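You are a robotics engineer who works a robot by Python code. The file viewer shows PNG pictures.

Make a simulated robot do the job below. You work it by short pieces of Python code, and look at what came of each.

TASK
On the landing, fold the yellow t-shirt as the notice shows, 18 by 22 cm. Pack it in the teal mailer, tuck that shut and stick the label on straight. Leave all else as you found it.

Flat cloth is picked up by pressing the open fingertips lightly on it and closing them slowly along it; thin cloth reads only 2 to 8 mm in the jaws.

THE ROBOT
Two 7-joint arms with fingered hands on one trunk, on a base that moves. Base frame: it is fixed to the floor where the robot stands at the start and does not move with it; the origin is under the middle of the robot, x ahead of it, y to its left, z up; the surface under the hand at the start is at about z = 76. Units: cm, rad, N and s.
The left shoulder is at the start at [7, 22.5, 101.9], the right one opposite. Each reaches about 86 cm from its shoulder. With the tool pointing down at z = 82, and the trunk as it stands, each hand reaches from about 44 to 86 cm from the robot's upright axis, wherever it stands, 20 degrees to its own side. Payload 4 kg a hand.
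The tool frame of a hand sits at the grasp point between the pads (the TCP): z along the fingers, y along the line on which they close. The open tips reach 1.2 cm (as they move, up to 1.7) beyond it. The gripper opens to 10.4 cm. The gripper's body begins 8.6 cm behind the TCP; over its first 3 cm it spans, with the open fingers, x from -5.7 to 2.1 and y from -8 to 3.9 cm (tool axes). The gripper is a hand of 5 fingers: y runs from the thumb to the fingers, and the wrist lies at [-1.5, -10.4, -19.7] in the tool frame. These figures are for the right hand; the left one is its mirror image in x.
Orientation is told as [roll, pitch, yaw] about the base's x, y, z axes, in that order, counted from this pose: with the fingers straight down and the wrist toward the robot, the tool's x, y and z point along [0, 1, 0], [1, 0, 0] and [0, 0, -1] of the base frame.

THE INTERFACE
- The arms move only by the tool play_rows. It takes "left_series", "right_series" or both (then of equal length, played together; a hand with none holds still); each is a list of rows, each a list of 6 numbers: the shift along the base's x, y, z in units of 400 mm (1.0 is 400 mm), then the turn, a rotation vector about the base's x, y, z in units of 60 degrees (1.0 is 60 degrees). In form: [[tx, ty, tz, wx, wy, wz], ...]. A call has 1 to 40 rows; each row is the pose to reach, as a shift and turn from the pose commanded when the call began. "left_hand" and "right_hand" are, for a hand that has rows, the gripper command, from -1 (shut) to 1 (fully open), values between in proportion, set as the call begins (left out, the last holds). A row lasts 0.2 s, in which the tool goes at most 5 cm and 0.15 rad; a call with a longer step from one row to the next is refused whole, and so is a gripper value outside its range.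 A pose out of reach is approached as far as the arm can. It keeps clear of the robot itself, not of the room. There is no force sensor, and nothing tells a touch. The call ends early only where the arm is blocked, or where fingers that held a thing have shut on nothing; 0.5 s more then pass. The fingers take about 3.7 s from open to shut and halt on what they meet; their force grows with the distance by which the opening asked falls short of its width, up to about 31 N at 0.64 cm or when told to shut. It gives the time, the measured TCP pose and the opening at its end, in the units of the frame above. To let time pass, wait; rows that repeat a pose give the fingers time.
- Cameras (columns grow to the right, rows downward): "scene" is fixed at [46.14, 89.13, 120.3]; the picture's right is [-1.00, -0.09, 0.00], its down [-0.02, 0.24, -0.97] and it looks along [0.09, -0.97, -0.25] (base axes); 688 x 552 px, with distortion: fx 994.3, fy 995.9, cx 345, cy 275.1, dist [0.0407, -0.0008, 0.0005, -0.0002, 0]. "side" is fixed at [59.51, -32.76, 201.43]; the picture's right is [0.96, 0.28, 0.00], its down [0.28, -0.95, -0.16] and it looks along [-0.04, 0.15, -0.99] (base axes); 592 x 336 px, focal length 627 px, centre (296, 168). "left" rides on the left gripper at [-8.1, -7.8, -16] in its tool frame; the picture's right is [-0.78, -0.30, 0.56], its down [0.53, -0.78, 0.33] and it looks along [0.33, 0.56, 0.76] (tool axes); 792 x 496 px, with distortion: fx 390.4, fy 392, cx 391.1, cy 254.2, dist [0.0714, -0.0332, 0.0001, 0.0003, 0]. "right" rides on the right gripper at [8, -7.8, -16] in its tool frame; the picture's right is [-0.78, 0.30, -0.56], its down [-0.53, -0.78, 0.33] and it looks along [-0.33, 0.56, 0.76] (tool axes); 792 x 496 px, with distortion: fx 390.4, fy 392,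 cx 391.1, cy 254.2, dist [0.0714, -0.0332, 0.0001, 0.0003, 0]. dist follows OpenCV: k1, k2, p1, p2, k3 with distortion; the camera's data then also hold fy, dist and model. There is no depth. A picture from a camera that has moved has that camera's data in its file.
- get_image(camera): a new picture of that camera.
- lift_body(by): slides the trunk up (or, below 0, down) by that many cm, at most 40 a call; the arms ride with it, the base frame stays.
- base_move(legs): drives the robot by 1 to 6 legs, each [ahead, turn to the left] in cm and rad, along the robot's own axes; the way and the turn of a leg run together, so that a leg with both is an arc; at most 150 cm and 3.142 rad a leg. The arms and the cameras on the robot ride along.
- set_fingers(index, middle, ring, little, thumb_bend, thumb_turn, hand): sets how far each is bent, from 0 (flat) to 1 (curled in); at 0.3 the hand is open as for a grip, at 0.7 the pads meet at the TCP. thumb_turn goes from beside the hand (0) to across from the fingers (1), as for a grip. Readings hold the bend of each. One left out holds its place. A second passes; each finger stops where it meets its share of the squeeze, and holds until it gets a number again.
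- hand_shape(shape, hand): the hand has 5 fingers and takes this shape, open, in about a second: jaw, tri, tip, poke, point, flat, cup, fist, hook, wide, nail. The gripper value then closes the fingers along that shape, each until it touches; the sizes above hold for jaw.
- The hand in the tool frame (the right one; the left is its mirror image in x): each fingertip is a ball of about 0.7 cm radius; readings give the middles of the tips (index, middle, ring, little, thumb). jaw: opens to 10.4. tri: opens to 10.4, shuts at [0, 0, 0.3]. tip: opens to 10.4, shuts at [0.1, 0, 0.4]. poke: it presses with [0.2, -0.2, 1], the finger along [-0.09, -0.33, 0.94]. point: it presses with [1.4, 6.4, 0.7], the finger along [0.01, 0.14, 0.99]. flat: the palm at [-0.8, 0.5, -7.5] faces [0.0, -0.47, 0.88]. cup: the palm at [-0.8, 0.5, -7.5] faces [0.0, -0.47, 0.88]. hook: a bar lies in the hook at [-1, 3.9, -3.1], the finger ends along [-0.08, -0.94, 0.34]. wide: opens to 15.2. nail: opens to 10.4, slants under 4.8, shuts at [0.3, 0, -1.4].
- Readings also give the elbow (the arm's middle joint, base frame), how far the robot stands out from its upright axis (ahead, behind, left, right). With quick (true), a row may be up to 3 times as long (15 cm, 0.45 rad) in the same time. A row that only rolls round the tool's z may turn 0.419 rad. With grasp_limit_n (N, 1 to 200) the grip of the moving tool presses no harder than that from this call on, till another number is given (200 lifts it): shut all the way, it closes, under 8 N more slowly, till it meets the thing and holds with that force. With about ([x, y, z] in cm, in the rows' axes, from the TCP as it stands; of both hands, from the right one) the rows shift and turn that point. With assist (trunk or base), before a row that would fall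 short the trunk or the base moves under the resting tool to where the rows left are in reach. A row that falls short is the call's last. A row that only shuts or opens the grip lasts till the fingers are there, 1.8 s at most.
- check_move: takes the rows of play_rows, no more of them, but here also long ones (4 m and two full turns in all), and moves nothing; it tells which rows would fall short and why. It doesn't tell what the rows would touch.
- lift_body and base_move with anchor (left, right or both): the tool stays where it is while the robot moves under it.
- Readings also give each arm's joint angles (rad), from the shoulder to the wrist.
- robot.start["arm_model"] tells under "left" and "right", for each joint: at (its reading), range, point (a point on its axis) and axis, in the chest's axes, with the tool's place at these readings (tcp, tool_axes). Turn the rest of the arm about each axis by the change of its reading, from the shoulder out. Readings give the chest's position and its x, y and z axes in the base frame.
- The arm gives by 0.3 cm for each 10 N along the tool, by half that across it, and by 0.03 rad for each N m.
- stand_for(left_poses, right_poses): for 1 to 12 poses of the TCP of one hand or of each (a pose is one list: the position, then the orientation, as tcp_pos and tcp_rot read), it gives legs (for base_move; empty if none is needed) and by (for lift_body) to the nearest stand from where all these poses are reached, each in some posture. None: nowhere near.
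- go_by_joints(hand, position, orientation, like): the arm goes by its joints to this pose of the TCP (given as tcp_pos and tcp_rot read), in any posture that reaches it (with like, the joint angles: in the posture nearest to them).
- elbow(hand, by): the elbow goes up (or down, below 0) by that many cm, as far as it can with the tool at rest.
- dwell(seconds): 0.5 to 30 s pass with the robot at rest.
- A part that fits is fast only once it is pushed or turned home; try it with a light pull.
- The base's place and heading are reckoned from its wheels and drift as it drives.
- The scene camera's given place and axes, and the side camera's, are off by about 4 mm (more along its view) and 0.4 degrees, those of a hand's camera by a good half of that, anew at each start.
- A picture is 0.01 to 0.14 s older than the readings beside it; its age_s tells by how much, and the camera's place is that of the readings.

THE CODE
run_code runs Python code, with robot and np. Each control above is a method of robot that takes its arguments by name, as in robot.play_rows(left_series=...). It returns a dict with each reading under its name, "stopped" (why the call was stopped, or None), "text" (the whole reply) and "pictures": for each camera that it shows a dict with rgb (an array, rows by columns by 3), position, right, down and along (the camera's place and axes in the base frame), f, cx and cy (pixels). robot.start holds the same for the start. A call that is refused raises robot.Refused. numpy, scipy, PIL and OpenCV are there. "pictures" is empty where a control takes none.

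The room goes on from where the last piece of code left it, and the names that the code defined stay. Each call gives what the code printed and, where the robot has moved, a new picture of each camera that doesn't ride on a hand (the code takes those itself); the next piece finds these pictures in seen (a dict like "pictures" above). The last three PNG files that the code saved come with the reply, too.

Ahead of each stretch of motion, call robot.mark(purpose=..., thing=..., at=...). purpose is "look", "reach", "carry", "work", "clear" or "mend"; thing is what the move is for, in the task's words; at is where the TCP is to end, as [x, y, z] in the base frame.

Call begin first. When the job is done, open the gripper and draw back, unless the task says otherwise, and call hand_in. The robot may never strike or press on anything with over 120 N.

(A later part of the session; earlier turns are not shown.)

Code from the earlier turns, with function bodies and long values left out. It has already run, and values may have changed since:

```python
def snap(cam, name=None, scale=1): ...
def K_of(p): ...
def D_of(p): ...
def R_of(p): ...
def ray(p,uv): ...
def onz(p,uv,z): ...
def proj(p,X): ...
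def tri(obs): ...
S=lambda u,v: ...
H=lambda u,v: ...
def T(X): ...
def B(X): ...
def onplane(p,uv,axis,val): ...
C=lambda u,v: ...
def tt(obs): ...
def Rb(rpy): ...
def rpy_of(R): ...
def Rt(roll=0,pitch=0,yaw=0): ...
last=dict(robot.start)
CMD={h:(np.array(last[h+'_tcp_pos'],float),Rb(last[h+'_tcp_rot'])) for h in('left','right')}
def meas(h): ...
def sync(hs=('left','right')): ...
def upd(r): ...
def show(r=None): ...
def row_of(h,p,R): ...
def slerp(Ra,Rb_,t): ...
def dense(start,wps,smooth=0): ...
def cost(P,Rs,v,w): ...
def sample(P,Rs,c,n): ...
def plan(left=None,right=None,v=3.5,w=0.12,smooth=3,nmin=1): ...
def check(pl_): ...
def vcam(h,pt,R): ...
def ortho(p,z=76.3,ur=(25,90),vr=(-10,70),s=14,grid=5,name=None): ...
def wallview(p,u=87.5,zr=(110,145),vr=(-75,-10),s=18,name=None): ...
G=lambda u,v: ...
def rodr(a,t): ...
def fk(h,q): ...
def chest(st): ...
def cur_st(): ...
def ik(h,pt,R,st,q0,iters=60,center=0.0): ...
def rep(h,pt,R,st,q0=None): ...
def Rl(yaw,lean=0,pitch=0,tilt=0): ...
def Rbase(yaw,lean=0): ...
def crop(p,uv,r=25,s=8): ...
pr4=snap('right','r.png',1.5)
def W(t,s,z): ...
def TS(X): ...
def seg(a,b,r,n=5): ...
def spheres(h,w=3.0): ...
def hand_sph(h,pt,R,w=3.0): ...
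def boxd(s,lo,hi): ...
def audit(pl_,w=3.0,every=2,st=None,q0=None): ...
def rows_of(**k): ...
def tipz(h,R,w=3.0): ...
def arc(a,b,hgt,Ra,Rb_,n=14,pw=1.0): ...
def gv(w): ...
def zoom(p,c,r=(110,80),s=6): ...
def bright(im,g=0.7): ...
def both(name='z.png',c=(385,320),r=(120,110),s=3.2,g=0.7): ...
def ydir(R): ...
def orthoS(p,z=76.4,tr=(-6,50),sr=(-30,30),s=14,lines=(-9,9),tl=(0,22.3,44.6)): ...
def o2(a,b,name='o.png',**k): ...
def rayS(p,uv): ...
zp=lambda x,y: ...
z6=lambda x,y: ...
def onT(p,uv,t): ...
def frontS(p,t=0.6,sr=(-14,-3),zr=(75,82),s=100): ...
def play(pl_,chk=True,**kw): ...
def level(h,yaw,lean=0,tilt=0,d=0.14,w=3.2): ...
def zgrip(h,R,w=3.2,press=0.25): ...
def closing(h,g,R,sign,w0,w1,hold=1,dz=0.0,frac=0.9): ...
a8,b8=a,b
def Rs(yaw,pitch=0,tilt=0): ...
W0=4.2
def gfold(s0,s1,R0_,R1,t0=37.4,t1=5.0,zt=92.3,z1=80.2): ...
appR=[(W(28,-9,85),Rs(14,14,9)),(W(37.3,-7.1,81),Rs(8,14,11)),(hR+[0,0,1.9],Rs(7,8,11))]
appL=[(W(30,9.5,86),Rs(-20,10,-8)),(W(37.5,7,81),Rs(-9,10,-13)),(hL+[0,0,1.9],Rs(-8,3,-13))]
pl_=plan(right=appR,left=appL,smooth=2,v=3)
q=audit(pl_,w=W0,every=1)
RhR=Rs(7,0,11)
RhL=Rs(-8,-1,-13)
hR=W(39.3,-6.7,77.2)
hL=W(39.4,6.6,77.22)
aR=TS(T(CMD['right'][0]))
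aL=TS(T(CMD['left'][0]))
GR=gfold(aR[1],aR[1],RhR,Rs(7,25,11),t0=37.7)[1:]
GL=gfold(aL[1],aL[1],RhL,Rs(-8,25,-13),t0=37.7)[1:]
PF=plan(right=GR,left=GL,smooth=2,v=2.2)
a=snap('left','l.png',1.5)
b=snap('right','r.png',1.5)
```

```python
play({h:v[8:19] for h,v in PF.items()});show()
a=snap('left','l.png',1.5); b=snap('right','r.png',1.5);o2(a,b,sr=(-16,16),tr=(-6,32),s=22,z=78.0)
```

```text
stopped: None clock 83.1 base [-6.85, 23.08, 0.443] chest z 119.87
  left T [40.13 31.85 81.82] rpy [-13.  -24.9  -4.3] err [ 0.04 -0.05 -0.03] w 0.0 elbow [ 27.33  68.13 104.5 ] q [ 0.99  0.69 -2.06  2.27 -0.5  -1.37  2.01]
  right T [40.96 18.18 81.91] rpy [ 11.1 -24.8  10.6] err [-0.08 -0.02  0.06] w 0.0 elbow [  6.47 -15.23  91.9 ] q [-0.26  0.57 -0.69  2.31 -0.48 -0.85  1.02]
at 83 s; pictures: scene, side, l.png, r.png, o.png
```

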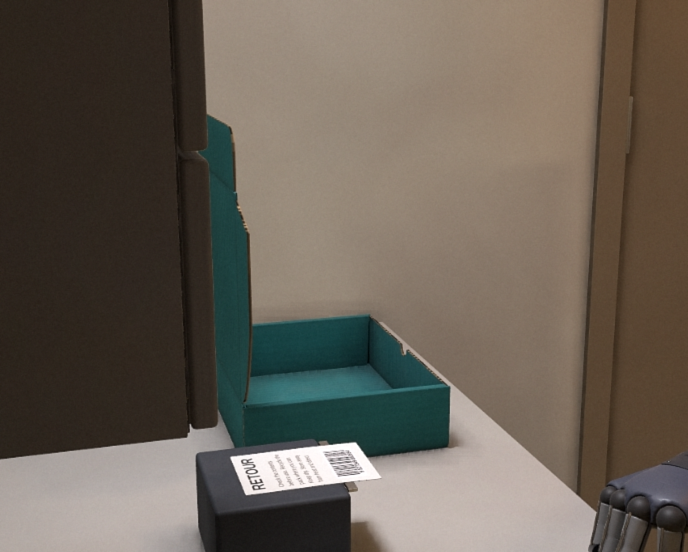

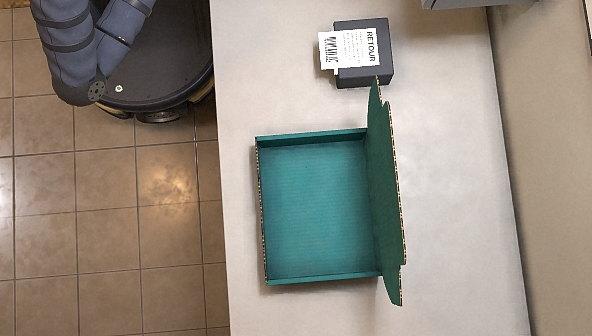

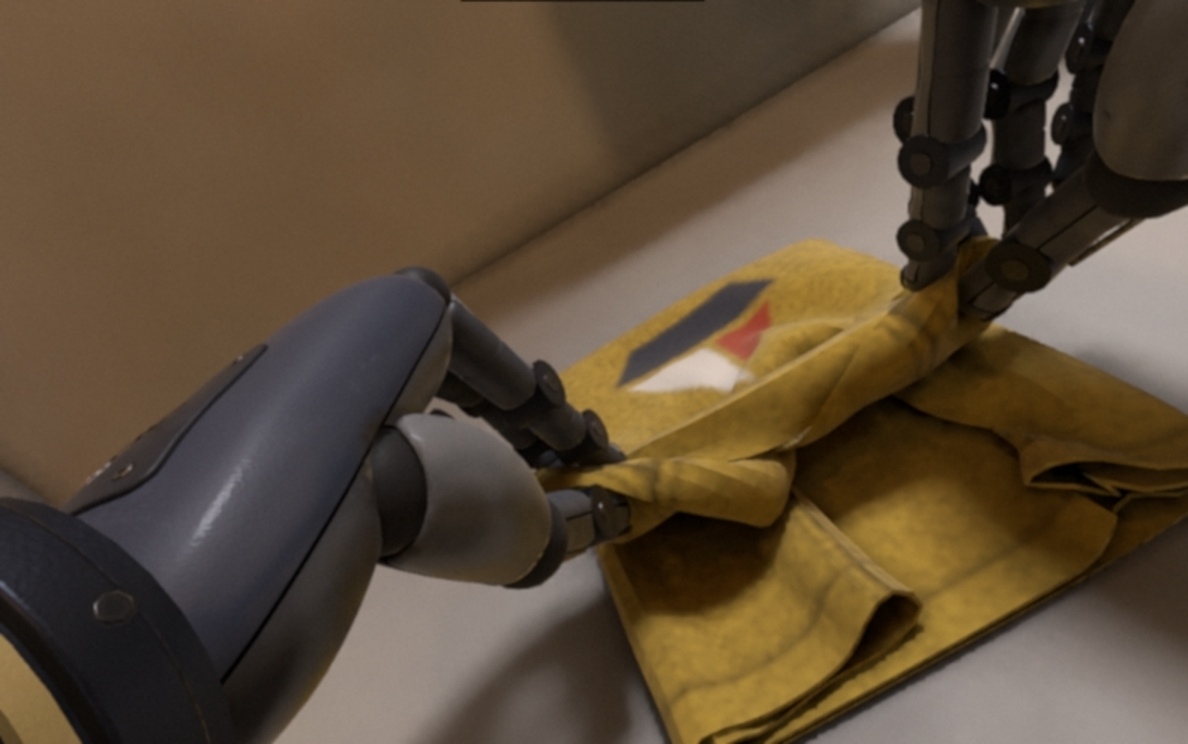

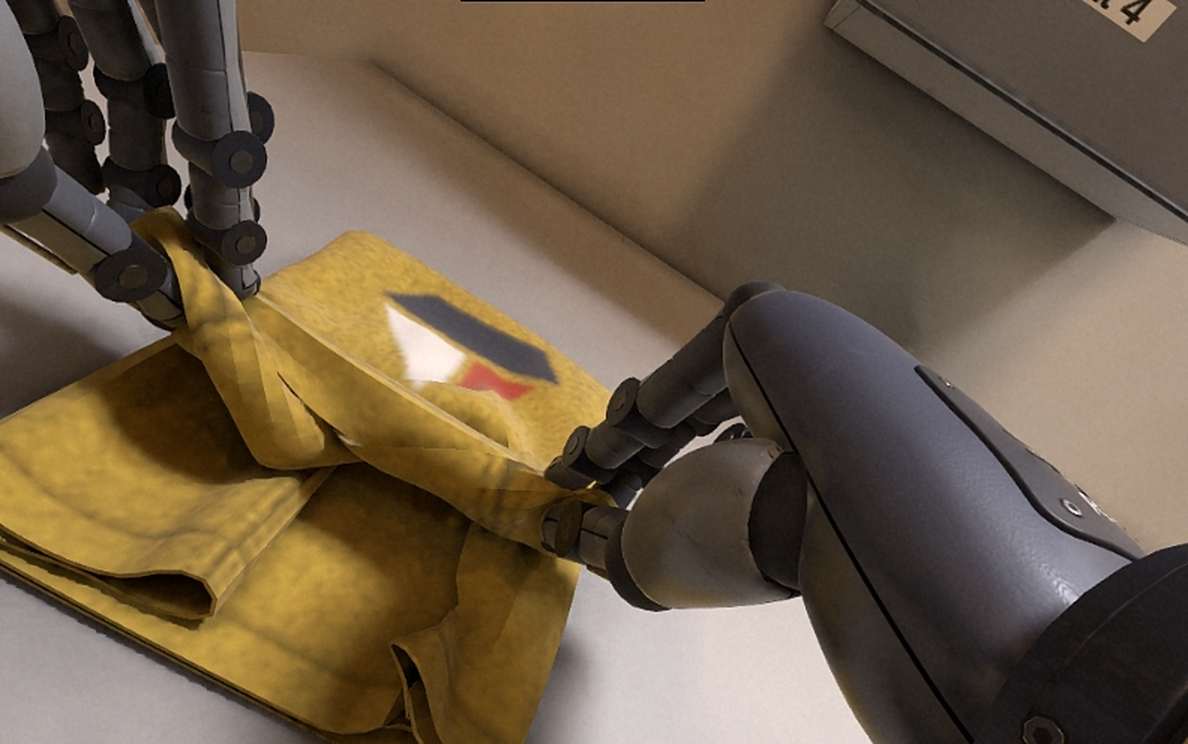

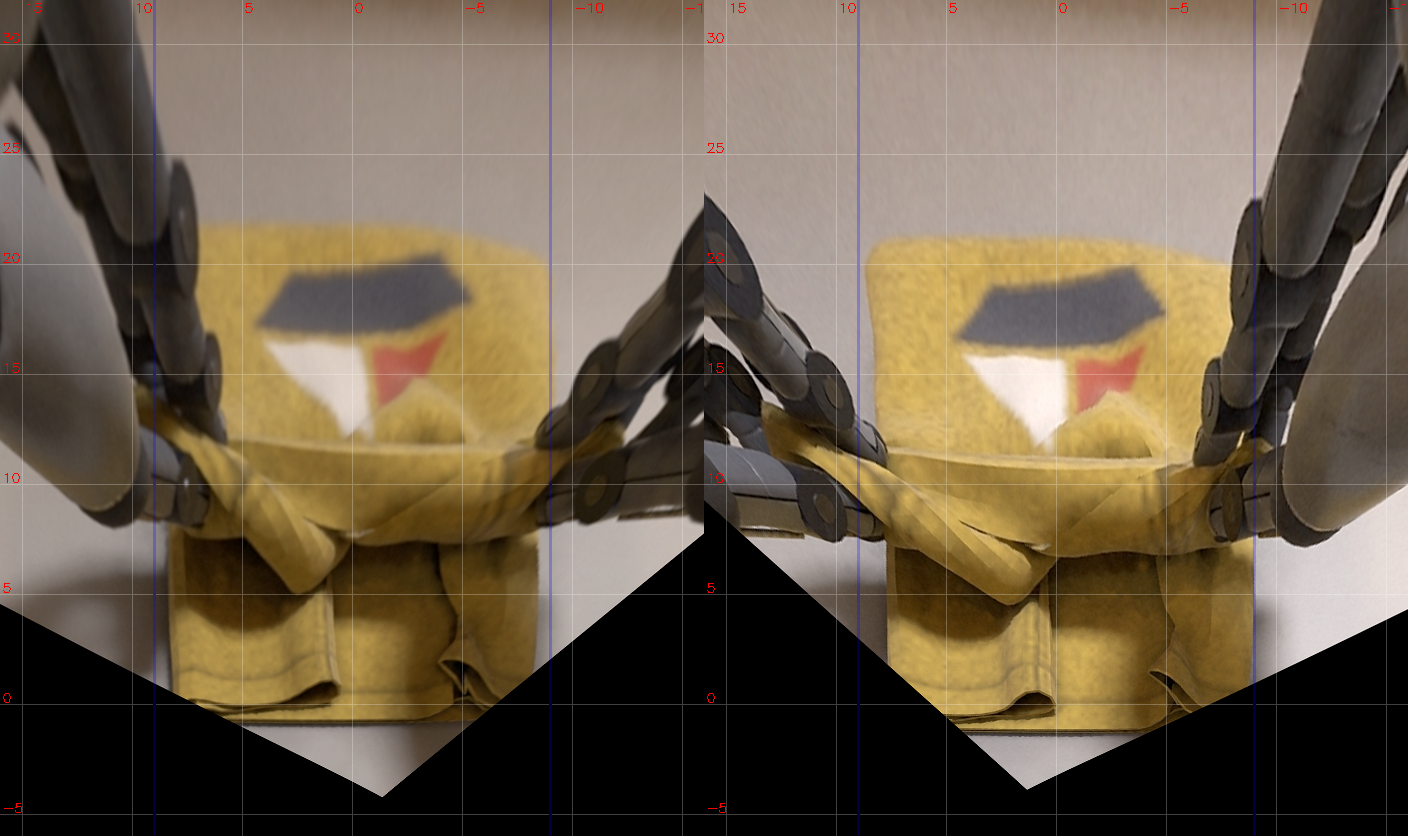

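```python
R1R=Rs(7,20,11);R1L=Rs(-8,20,-13)
play(plan(right=[(W(6.4,-6.9,79.7),R1R)],left=[(W(6.4,6.8,79.7),R1L)],v=0.8))
robot.mark(purpose='clear',thing='the yellow t-shirt (shoulders)',at=B(W(5,-6.9,79.7)).tolist())
rR=[];rL=[]
iR=T(CMD['right'][0])+tipz('right',R1R,0.2)[1];iL=T(CMD['left'][0])+tipz('left',R1L,0.2)[1];print(TS(iR),iR[2])
for f in[0.22,0.44,0.66,0.88,1]:
    R=Rs(7,20-16*f,11);rR.append((iR-tipz('right',R,0.2+2.4*f)[1],R))
    R=Rs(-8,20-16*f,-13);rL.append((iL-tipz('left',R,0.2+2.4*f)[1],R))
pl_=rows_of(right=rR,left=rL);audit(pl_)
play(pl_,left_hand=gv(2.6),right_hand=gv(2.6));show()
a=snap('left','l.png',1.5); b=snap('right','r.png',1.5);o2(a,b,sr=(-16,16),tr=(-6,32),s=22,z=78.0)
```

```text
[ 7.49 -7.76] 79.44893247599062
  left {'err': 0.0, 'margin': 0.25, 'low': 78.05, 'letter': 30.69, 'disp': 36.17}
  right {'err': 0.0, 'margin': 0.21, 'low': 78.04, 'letter': 26.36, 'disp': 17.92}
  between arms 2.3, rows 5
stopped: None clock 86.2 base [-6.85, 23.08, 0.443] chest z 119.89
  left T [38.99 31.93 79.89] rpy [-13.2  -4.   -4. ] err [-0.01 -0.02  0.01] w 2.79 elbow [ 29.2   68.27 107.4 ] q [ 1.11  0.69 -1.98  2.26  0.04 -1.22  1.92]
  right T [39.98 17.96 79.85] rpy [11.2 -4.  10.6] err [ 0.03 -0.04 -0.03] w 2.76 elbow [ 12.52 -14.55  91.3 ] q [-0.04  0.56 -0.71  2.3  -0.01 -1.23  0.89]
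at 86 s; pictures: scene, side, l.png, r.png, o.png
```

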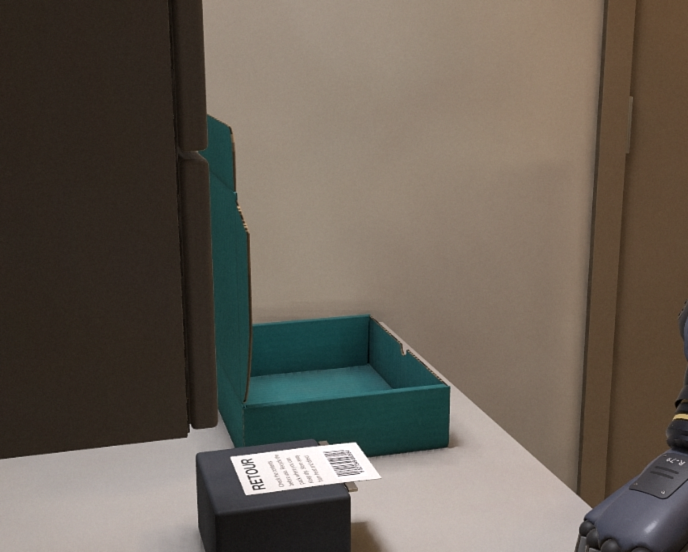

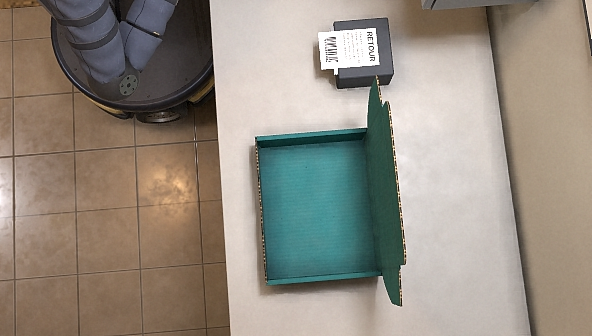

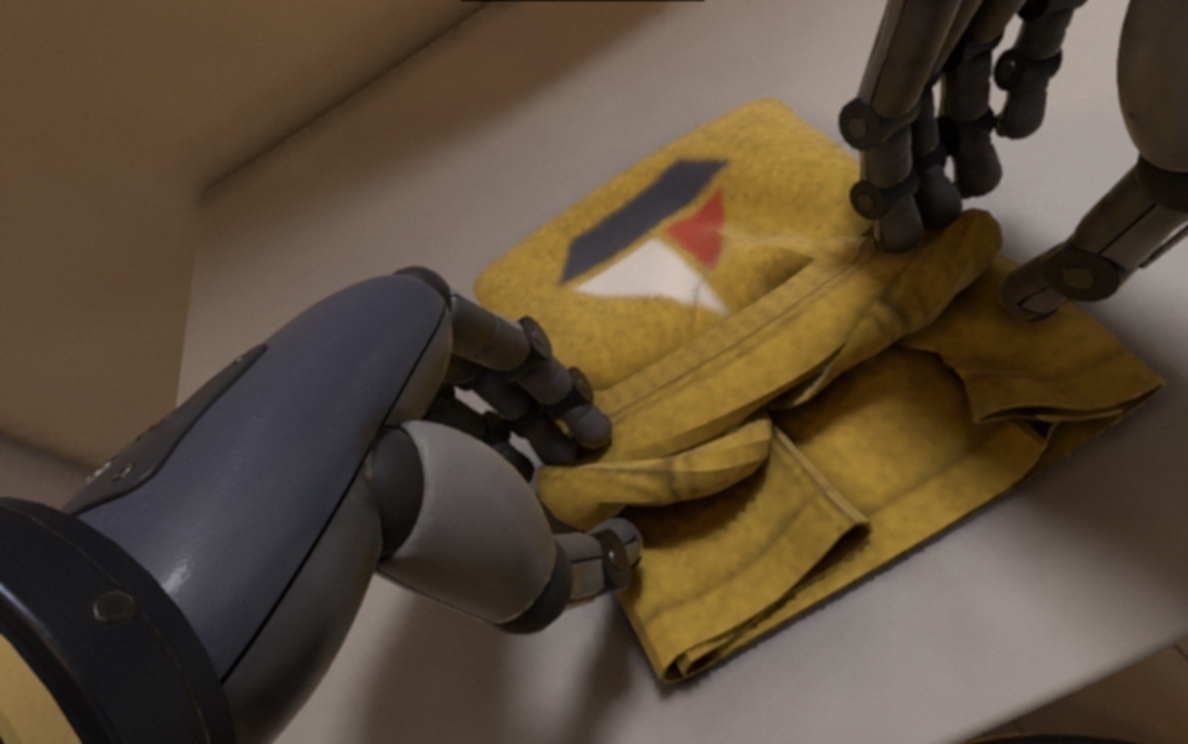

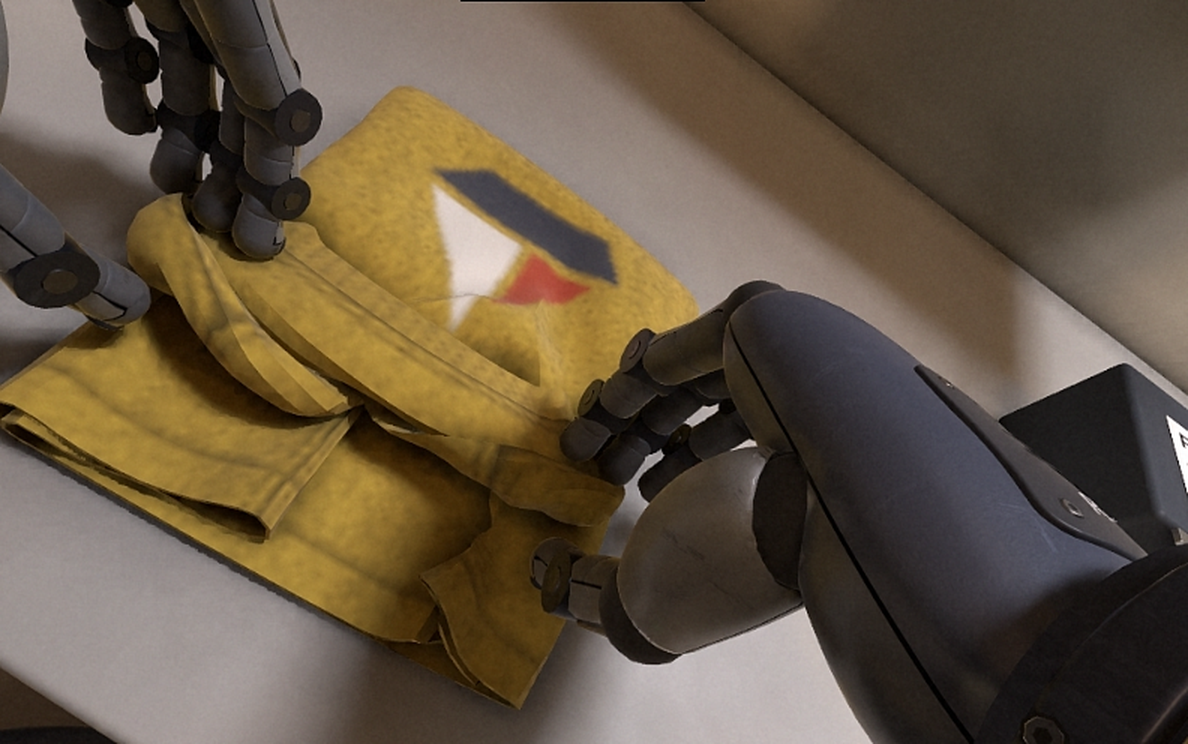

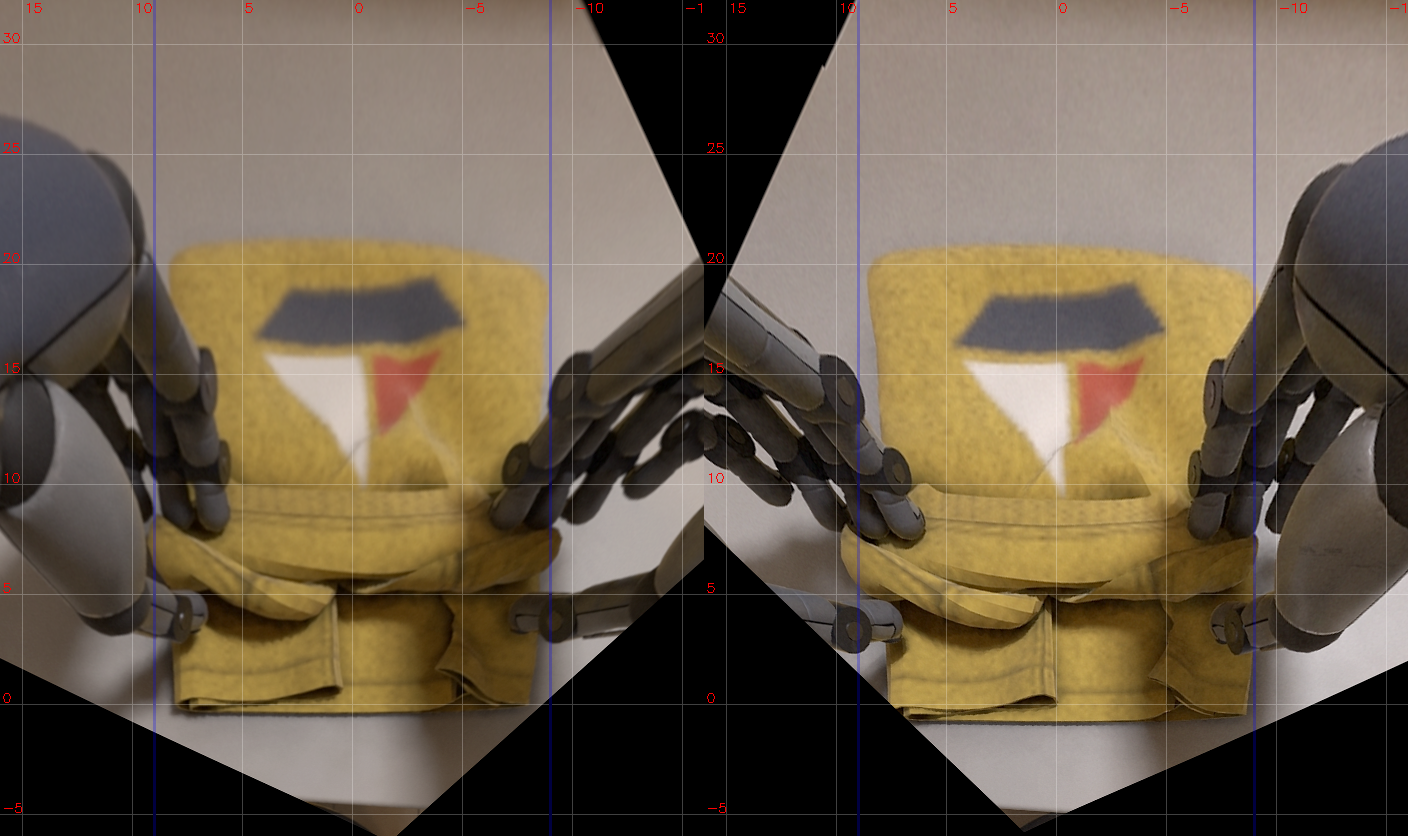

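```python
robot.mark(purpose='work',thing='the yellow t-shirt (smooth the collar flat)',at=B(W(-1,-6.5,79.5)).tolist())
pR=T(CMD['right'][0]);pL=T(CMD['left'][0]);tR=TS(pR);tL=TS(pL)
rR=[(W(tR[0]-d,tR[1]+0.06*d,pR[2]-0.03*d),Rs(7,4,11)) for d in(0.9,1.8,2.7,3.6,4.5)]
rL=[(W(tL[0]-d,tL[1]-0.06*d,pL[2]-0.03*d),Rs(-8,4,-13)) for d in(0.9,1.8,2.7,3.6,4.5)]
pl_=rows_of(right=rR,left=rL);audit(pl_)
play(pl_);show()
a=snap('left','l.png',1.5); b=snap('right','r.png',1.5);o2(a,b,sr=(-16,16),tr=(-6,32),s=22,z=78.0)
```

```text
left {'err': 0.0, 'margin': 0.17, 'low': 78.54, 'letter': 31.4, 'disp': 36.51}
  right {'err': 0.0, 'margin': 0.13, 'low': 78.57, 'letter': 27.17, 'disp': 18.3}
  between arms 1.8, rows 5
stopped: None clock 87.9 base [-6.85, 23.08, 0.443] chest z 119.81
  left T [34.52 31.31 79.79] rpy [-13.2  -4.1  -4. ] err [-0.01 -0.06  0.05] w 2.79 elbow [ 28.35  67.74 105.4 ] q [ 1.04  0.68 -2.02  2.35 -0.06 -1.34  1.96]
  right T [35.41 17.92 79.78] rpy [11.2 -4.1 10.6] err [-0.03 -0.04  0.04] w 2.76 elbow [  8.91 -15.31  91.7 ] q [-0.17  0.58 -0.74  2.39 -0.13 -1.23  0.93]
at 88 s; pictures: scene, side, l.png, r.png, o.png
```

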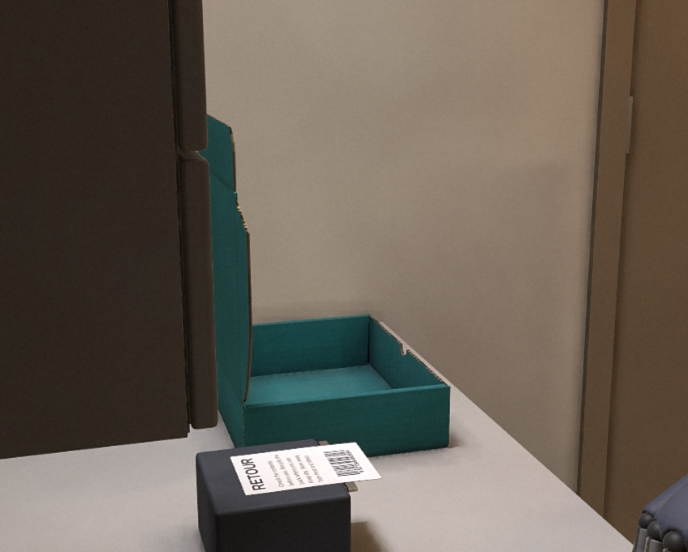

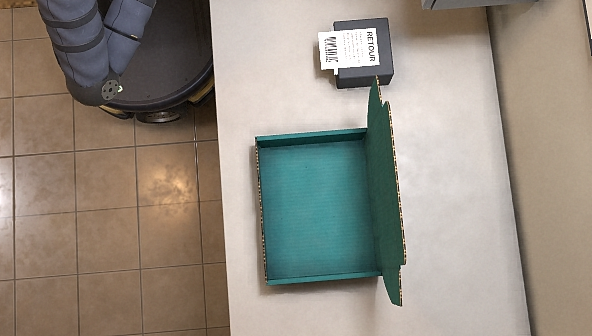

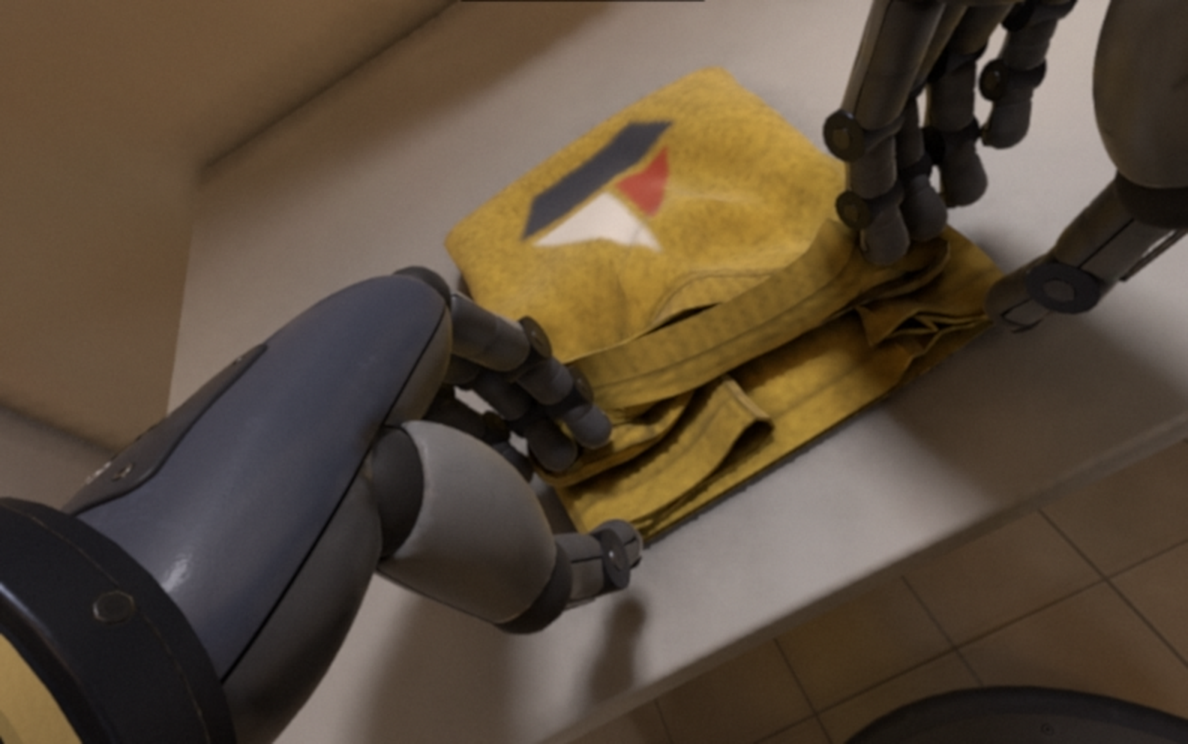

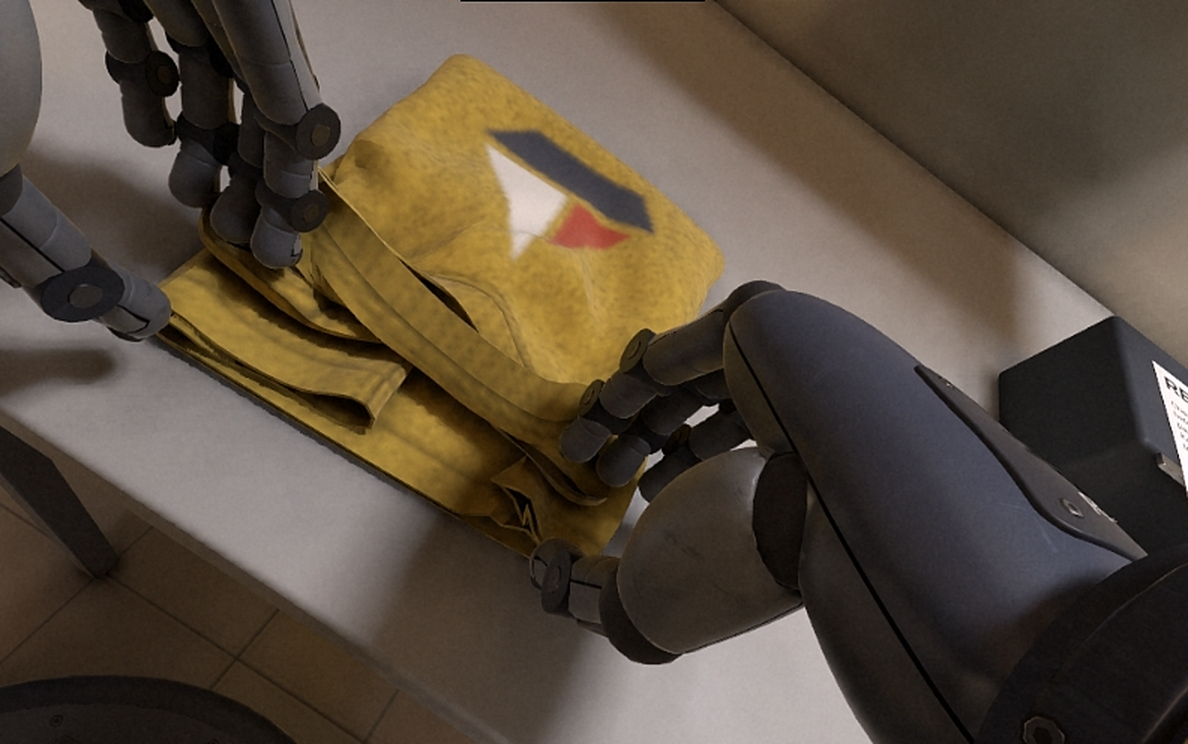

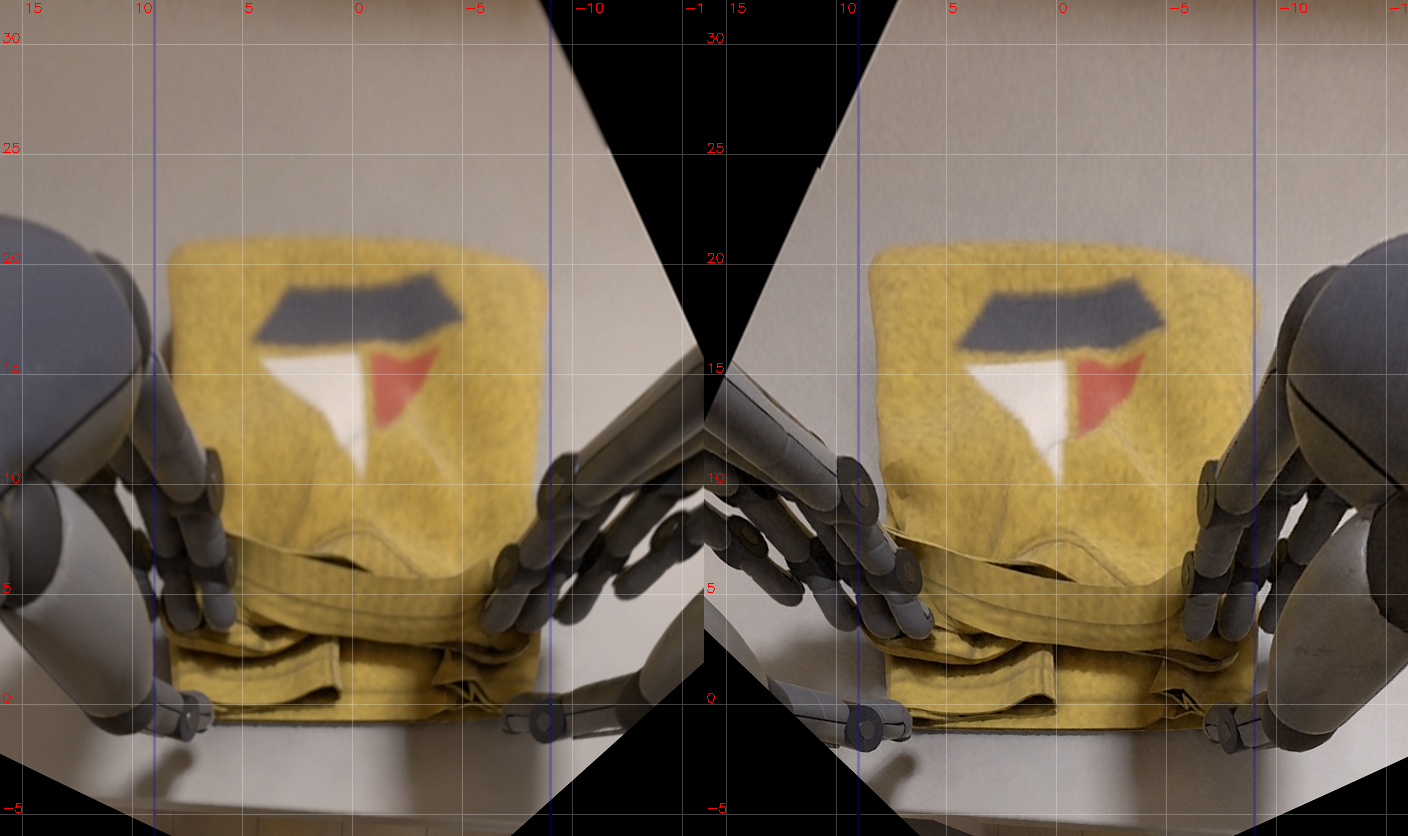

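```python
pR=T(CMD['right'][0]);pL=T(CMD['left'][0]);tR=TS(pR);tL=TS(pL)
rR=[(W(tR[0]-d,tR[1]+0.1*d,pR[2]-0.22*d),Rs(7,4,11)) for d in(0.9,1.8,2.7)]
rL=[(W(tL[0]-d,tL[1]-0.1*d,pL[2]-0.22*d),Rs(-8,4,-13)) for d in(0.9,1.8,2.7)]
pl_=rows_of(right=rR,left=rL);audit(pl_)
play(pl_);show()
a=snap('left','l.png',1.5); b=snap('right','r.png',1.5);o2(a,b,sr=(-16,16),tr=(-6,32),s=22,z=78.0)
```

```text
left {'err': 0.0, 'margin': 0.14, 'low': 77.95, 'letter': 35.11, 'disp': 37.27}
  right {'err': 0.0, 'margin': 0.1, 'low': 77.98, 'letter': 31.39, 'disp': 20.67}
  between arms 1.2, rows 3
stopped: None clock 89.9 base [-6.85, 23.08, 0.443] chest z 119.88
  left T [31.87 30.89 79.21] rpy [-13.1  -4.1  -4. ] err [ 0.01 -0.02  0.06] w 2.79 elbow [ 27.88  67.06 103.9 ] q [ 0.98  0.65 -2.06  2.37 -0.14 -1.42  1.98]
  right T [32.73 18.04 79.12] rpy [11.3 -4.1 10.5] err [-0.    0.   -0.03] w 2.76 elbow [  6.51 -15.68  92.3 ] q [-0.26  0.59 -0.78  2.41 -0.23 -1.2   0.96]
at 90 s; pictures: scene, side, l.png, r.png, o.png
```

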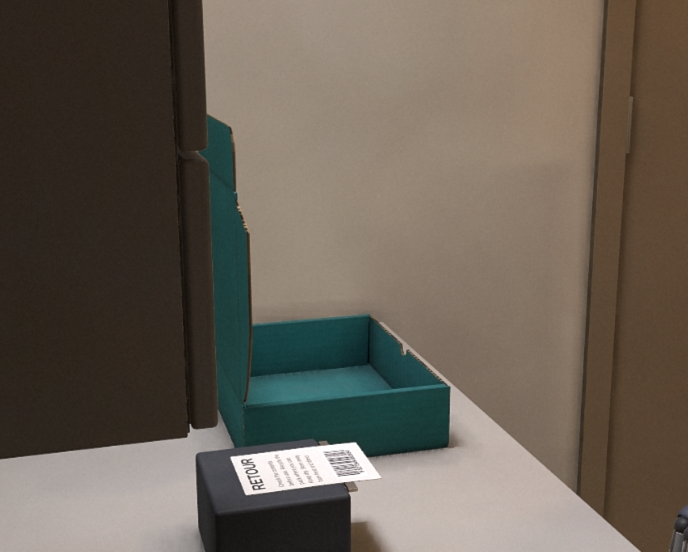

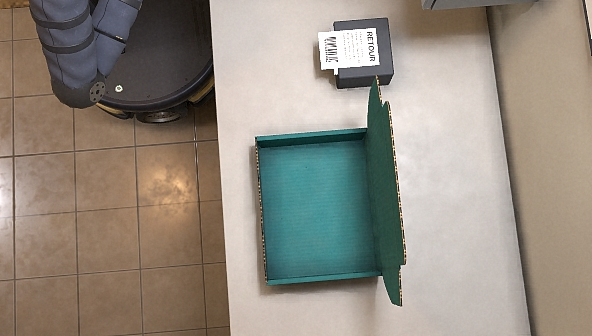

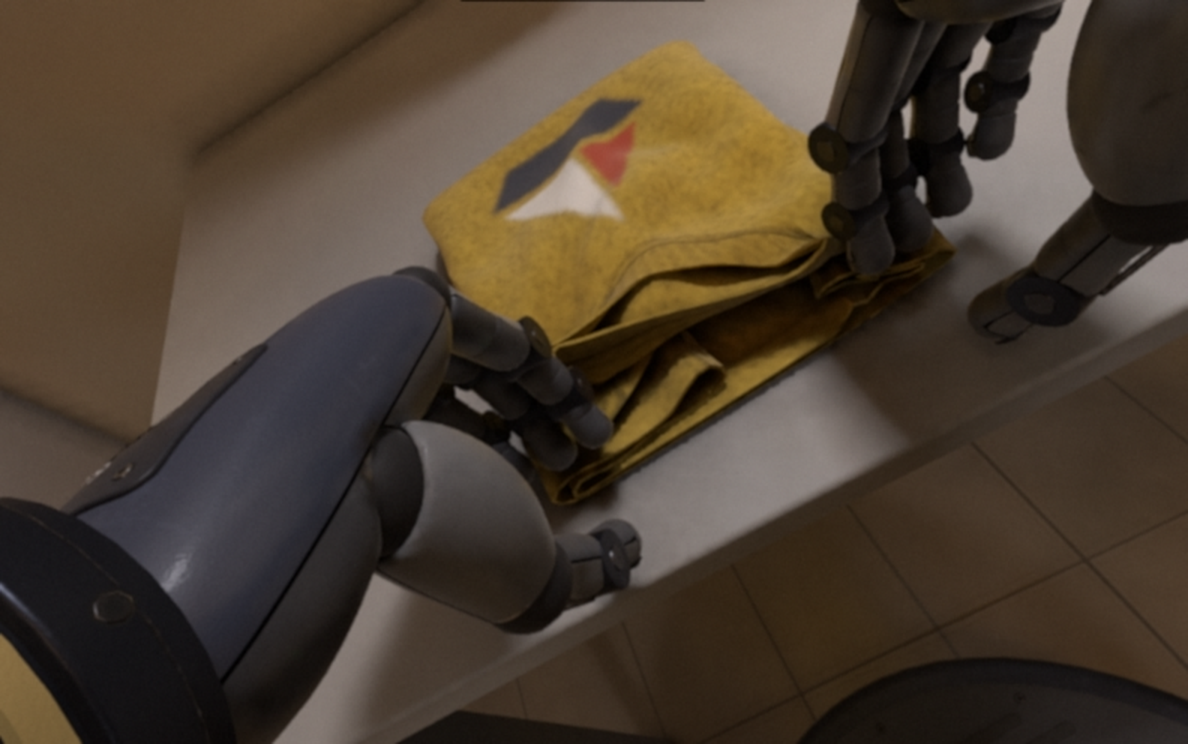

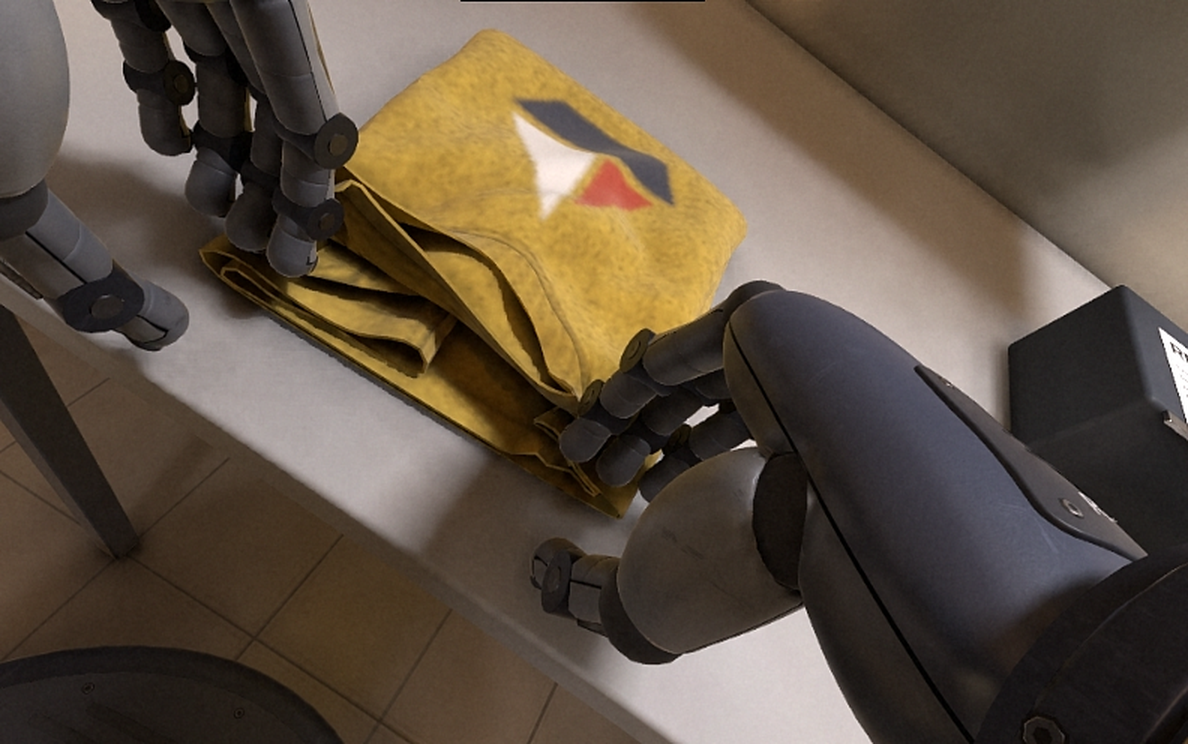

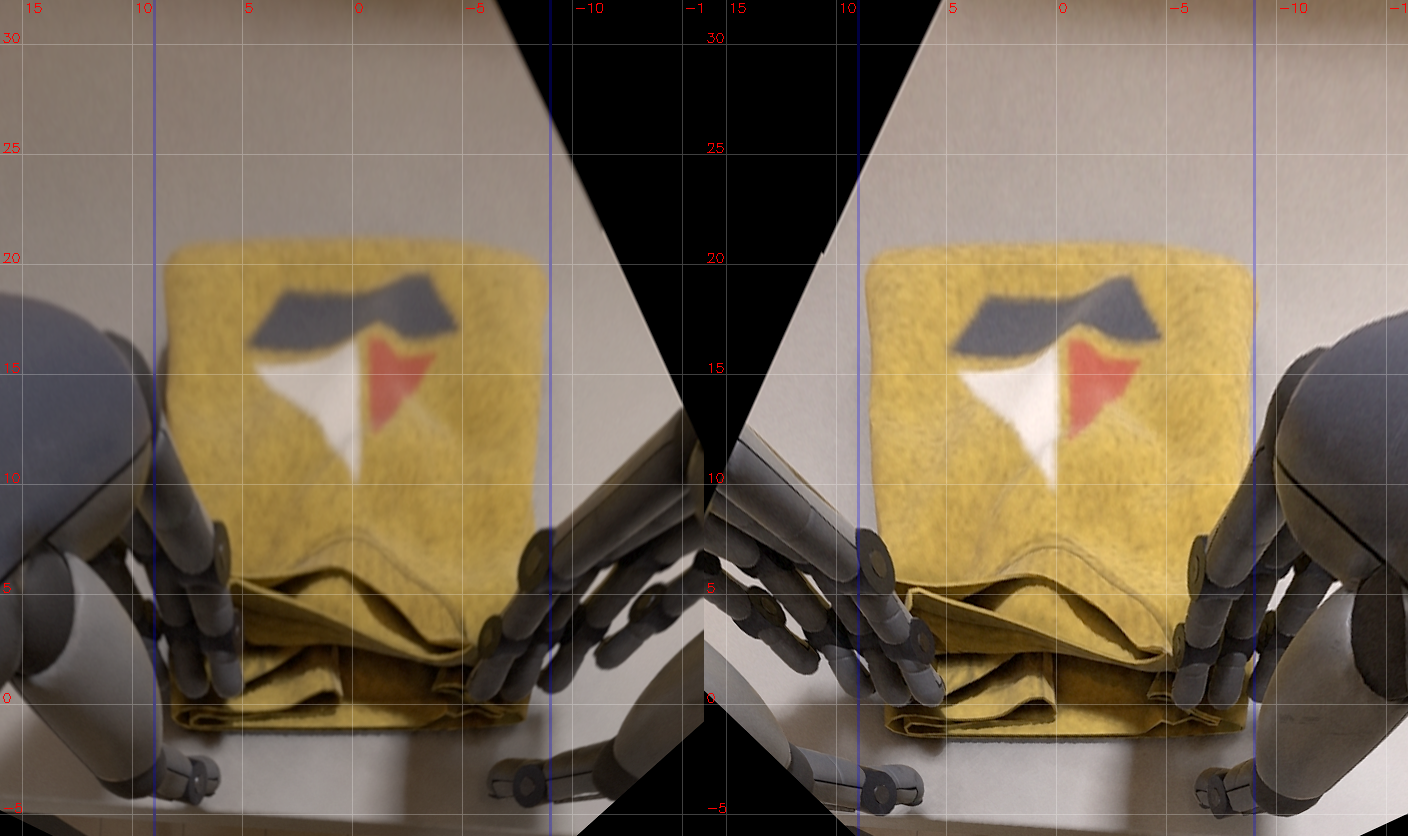

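```python
robot.mark(purpose='clear',thing='the yellow t-shirt',at=B(W(14,10,94)).tolist())
pl_=plan(left=[(W(-1.6,7.2,83),Rs(-10,2,-13)),(W(4,10,89),Rs(-20,0,-8)),(W(13,12,95),Rs(-38,-4,0))],right=[(W(-1.6,-7.5,83),Rs(10,2,11)),(W(2,-14,88),Rs(30,0,6)),(W(7,-21,92),Rs(55,-4,0))],smooth=2)
audit(pl_);play(pl_,left_hand=gv(5.0));show()
a=snap('left','l.png',1.5); b=snap('right','r.png',1.5);o2(a,b,sr=(-16,16),tr=(-6,32),s=22,z=78.0)
a9,b9=a,b
```

```text
left {'err': 0.0, 'margin': 0.02, 'low': 80.74, 'letter': 22.68, 'disp': 38.06}
  right {'err': 1.69, 'margin': 0.0, 'low': 81.19, 'letter': 18.59, 'disp': 12.57}
  between arms 3.5, rows 8
Traceback (most recent call last):
  File "code52", line 4, in <module>
    audit(pl_);play(pl_,left_hand=gv(5.0));show()
               ~~~~^^^^^^^^^^^^^^^^^^^^^^^
  File "code34", line 6, in play
    if 'every row' not in r['text']: raise RuntimeError(r['text'])
                                     ^^^^^^^^^^^^^^^^^^^^^^^^^^^^^
RuntimeError: right hand would fall short: row 2, 3, 4, 5, 6, 7 (row 2: joint 4 at its end (1 is at the shoulder); short by 2.7 cm and 0.105 rad; another posture of the arm reaches the last pose; with assist the robot looks for a place from which the rows are in reach)
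left fingertips at the last pose, as now bent (base frame): [[31.6, 50.6, 94.5], [32.0, 52.4, 94.5], [32.5, 53.9, 94.8], [33.1, 55.2, 96.1], [27.8, 52.1, 94.9]]
right fingertips at the last pose, as now bent (base frame): [[38.0, 21.2, 91.5], [39.7, 20.9, 91.5], [41.4, 20.6, 91.9], [42.8, 20.6, 93.0], [37.9, 17.1, 91.8]]
at 90 s; pictures: scene, side
```

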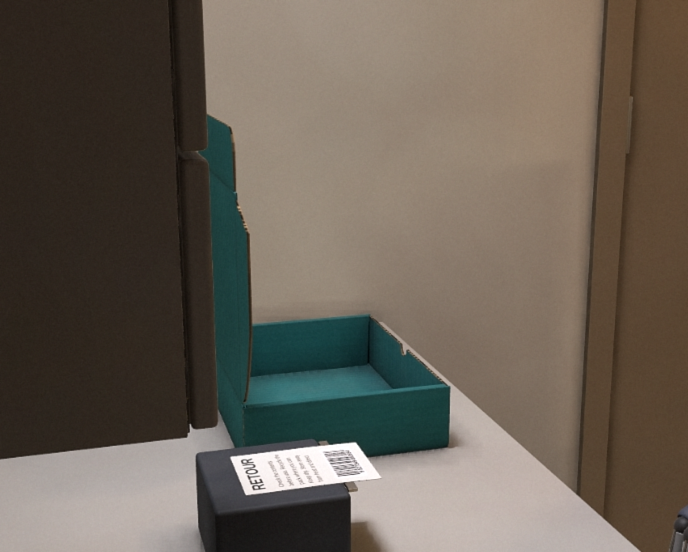

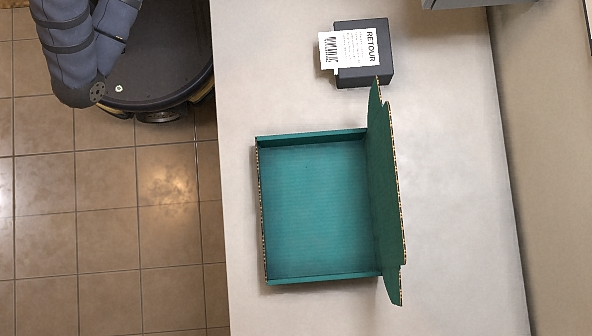

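```python
pl_=plan(left=[(W(-1.6,7.2,82.5),Rs(-12,-2,-11)),(W(5,10,88),Rs(-22,-2,-6)),(W(13,12,95),Rs(-38,-4,0))],right=[(W(-1.4,-8.5,81.7),Rs(14,-4,6)),(W(7,-14,84.5),Rs(38,-4,4)),(W(13,-17,90),Rs(60,0,0))],smooth=2)
audit(pl_);play(pl_,left_hand=gv(5.0));show()
a=snap('left','l.png',1.5); b=snap('right','r.png',1.5);o2(a,b,sr=(-16,16),tr=(-6,32),s=22,z=78.0)
a9,b9=a,b
```

```text
left {'err': 0.0, 'margin': 0.06, 'low': 80.1, 'letter': 22.68, 'disp': 37.73}
  right {'err': 0.0, 'margin': 0.06, 'low': 79.28, 'letter': 13.33, 'disp': 12.62}
  between arms 2.4, rows 9
stopped: None clock 92.9 base [-6.85, 23.08, 0.443] chest z 119.94
  left T [46.31 37.47 95.06] rpy [ -0.1   4.2 -33.9] err [ 0.01 -0.04  0.06] w 4.96 elbow [ 28.84  71.51 124.1 ] q [ 1.78  0.82 -1.97  2.19  1.09 -0.88  0.89]
  right T [48.3   8.51 90.03] rpy [-0.  -0.1 63.6] err [-0.   -0.07  0.03] w 2.76 elbow [ 23.72 -23.03 102.5 ] q [ 0.47  0.94 -0.56  2.09  1.24 -1.21 -0.27]
at 93 s; pictures: scene, side, l.png, r.png, o.png
```

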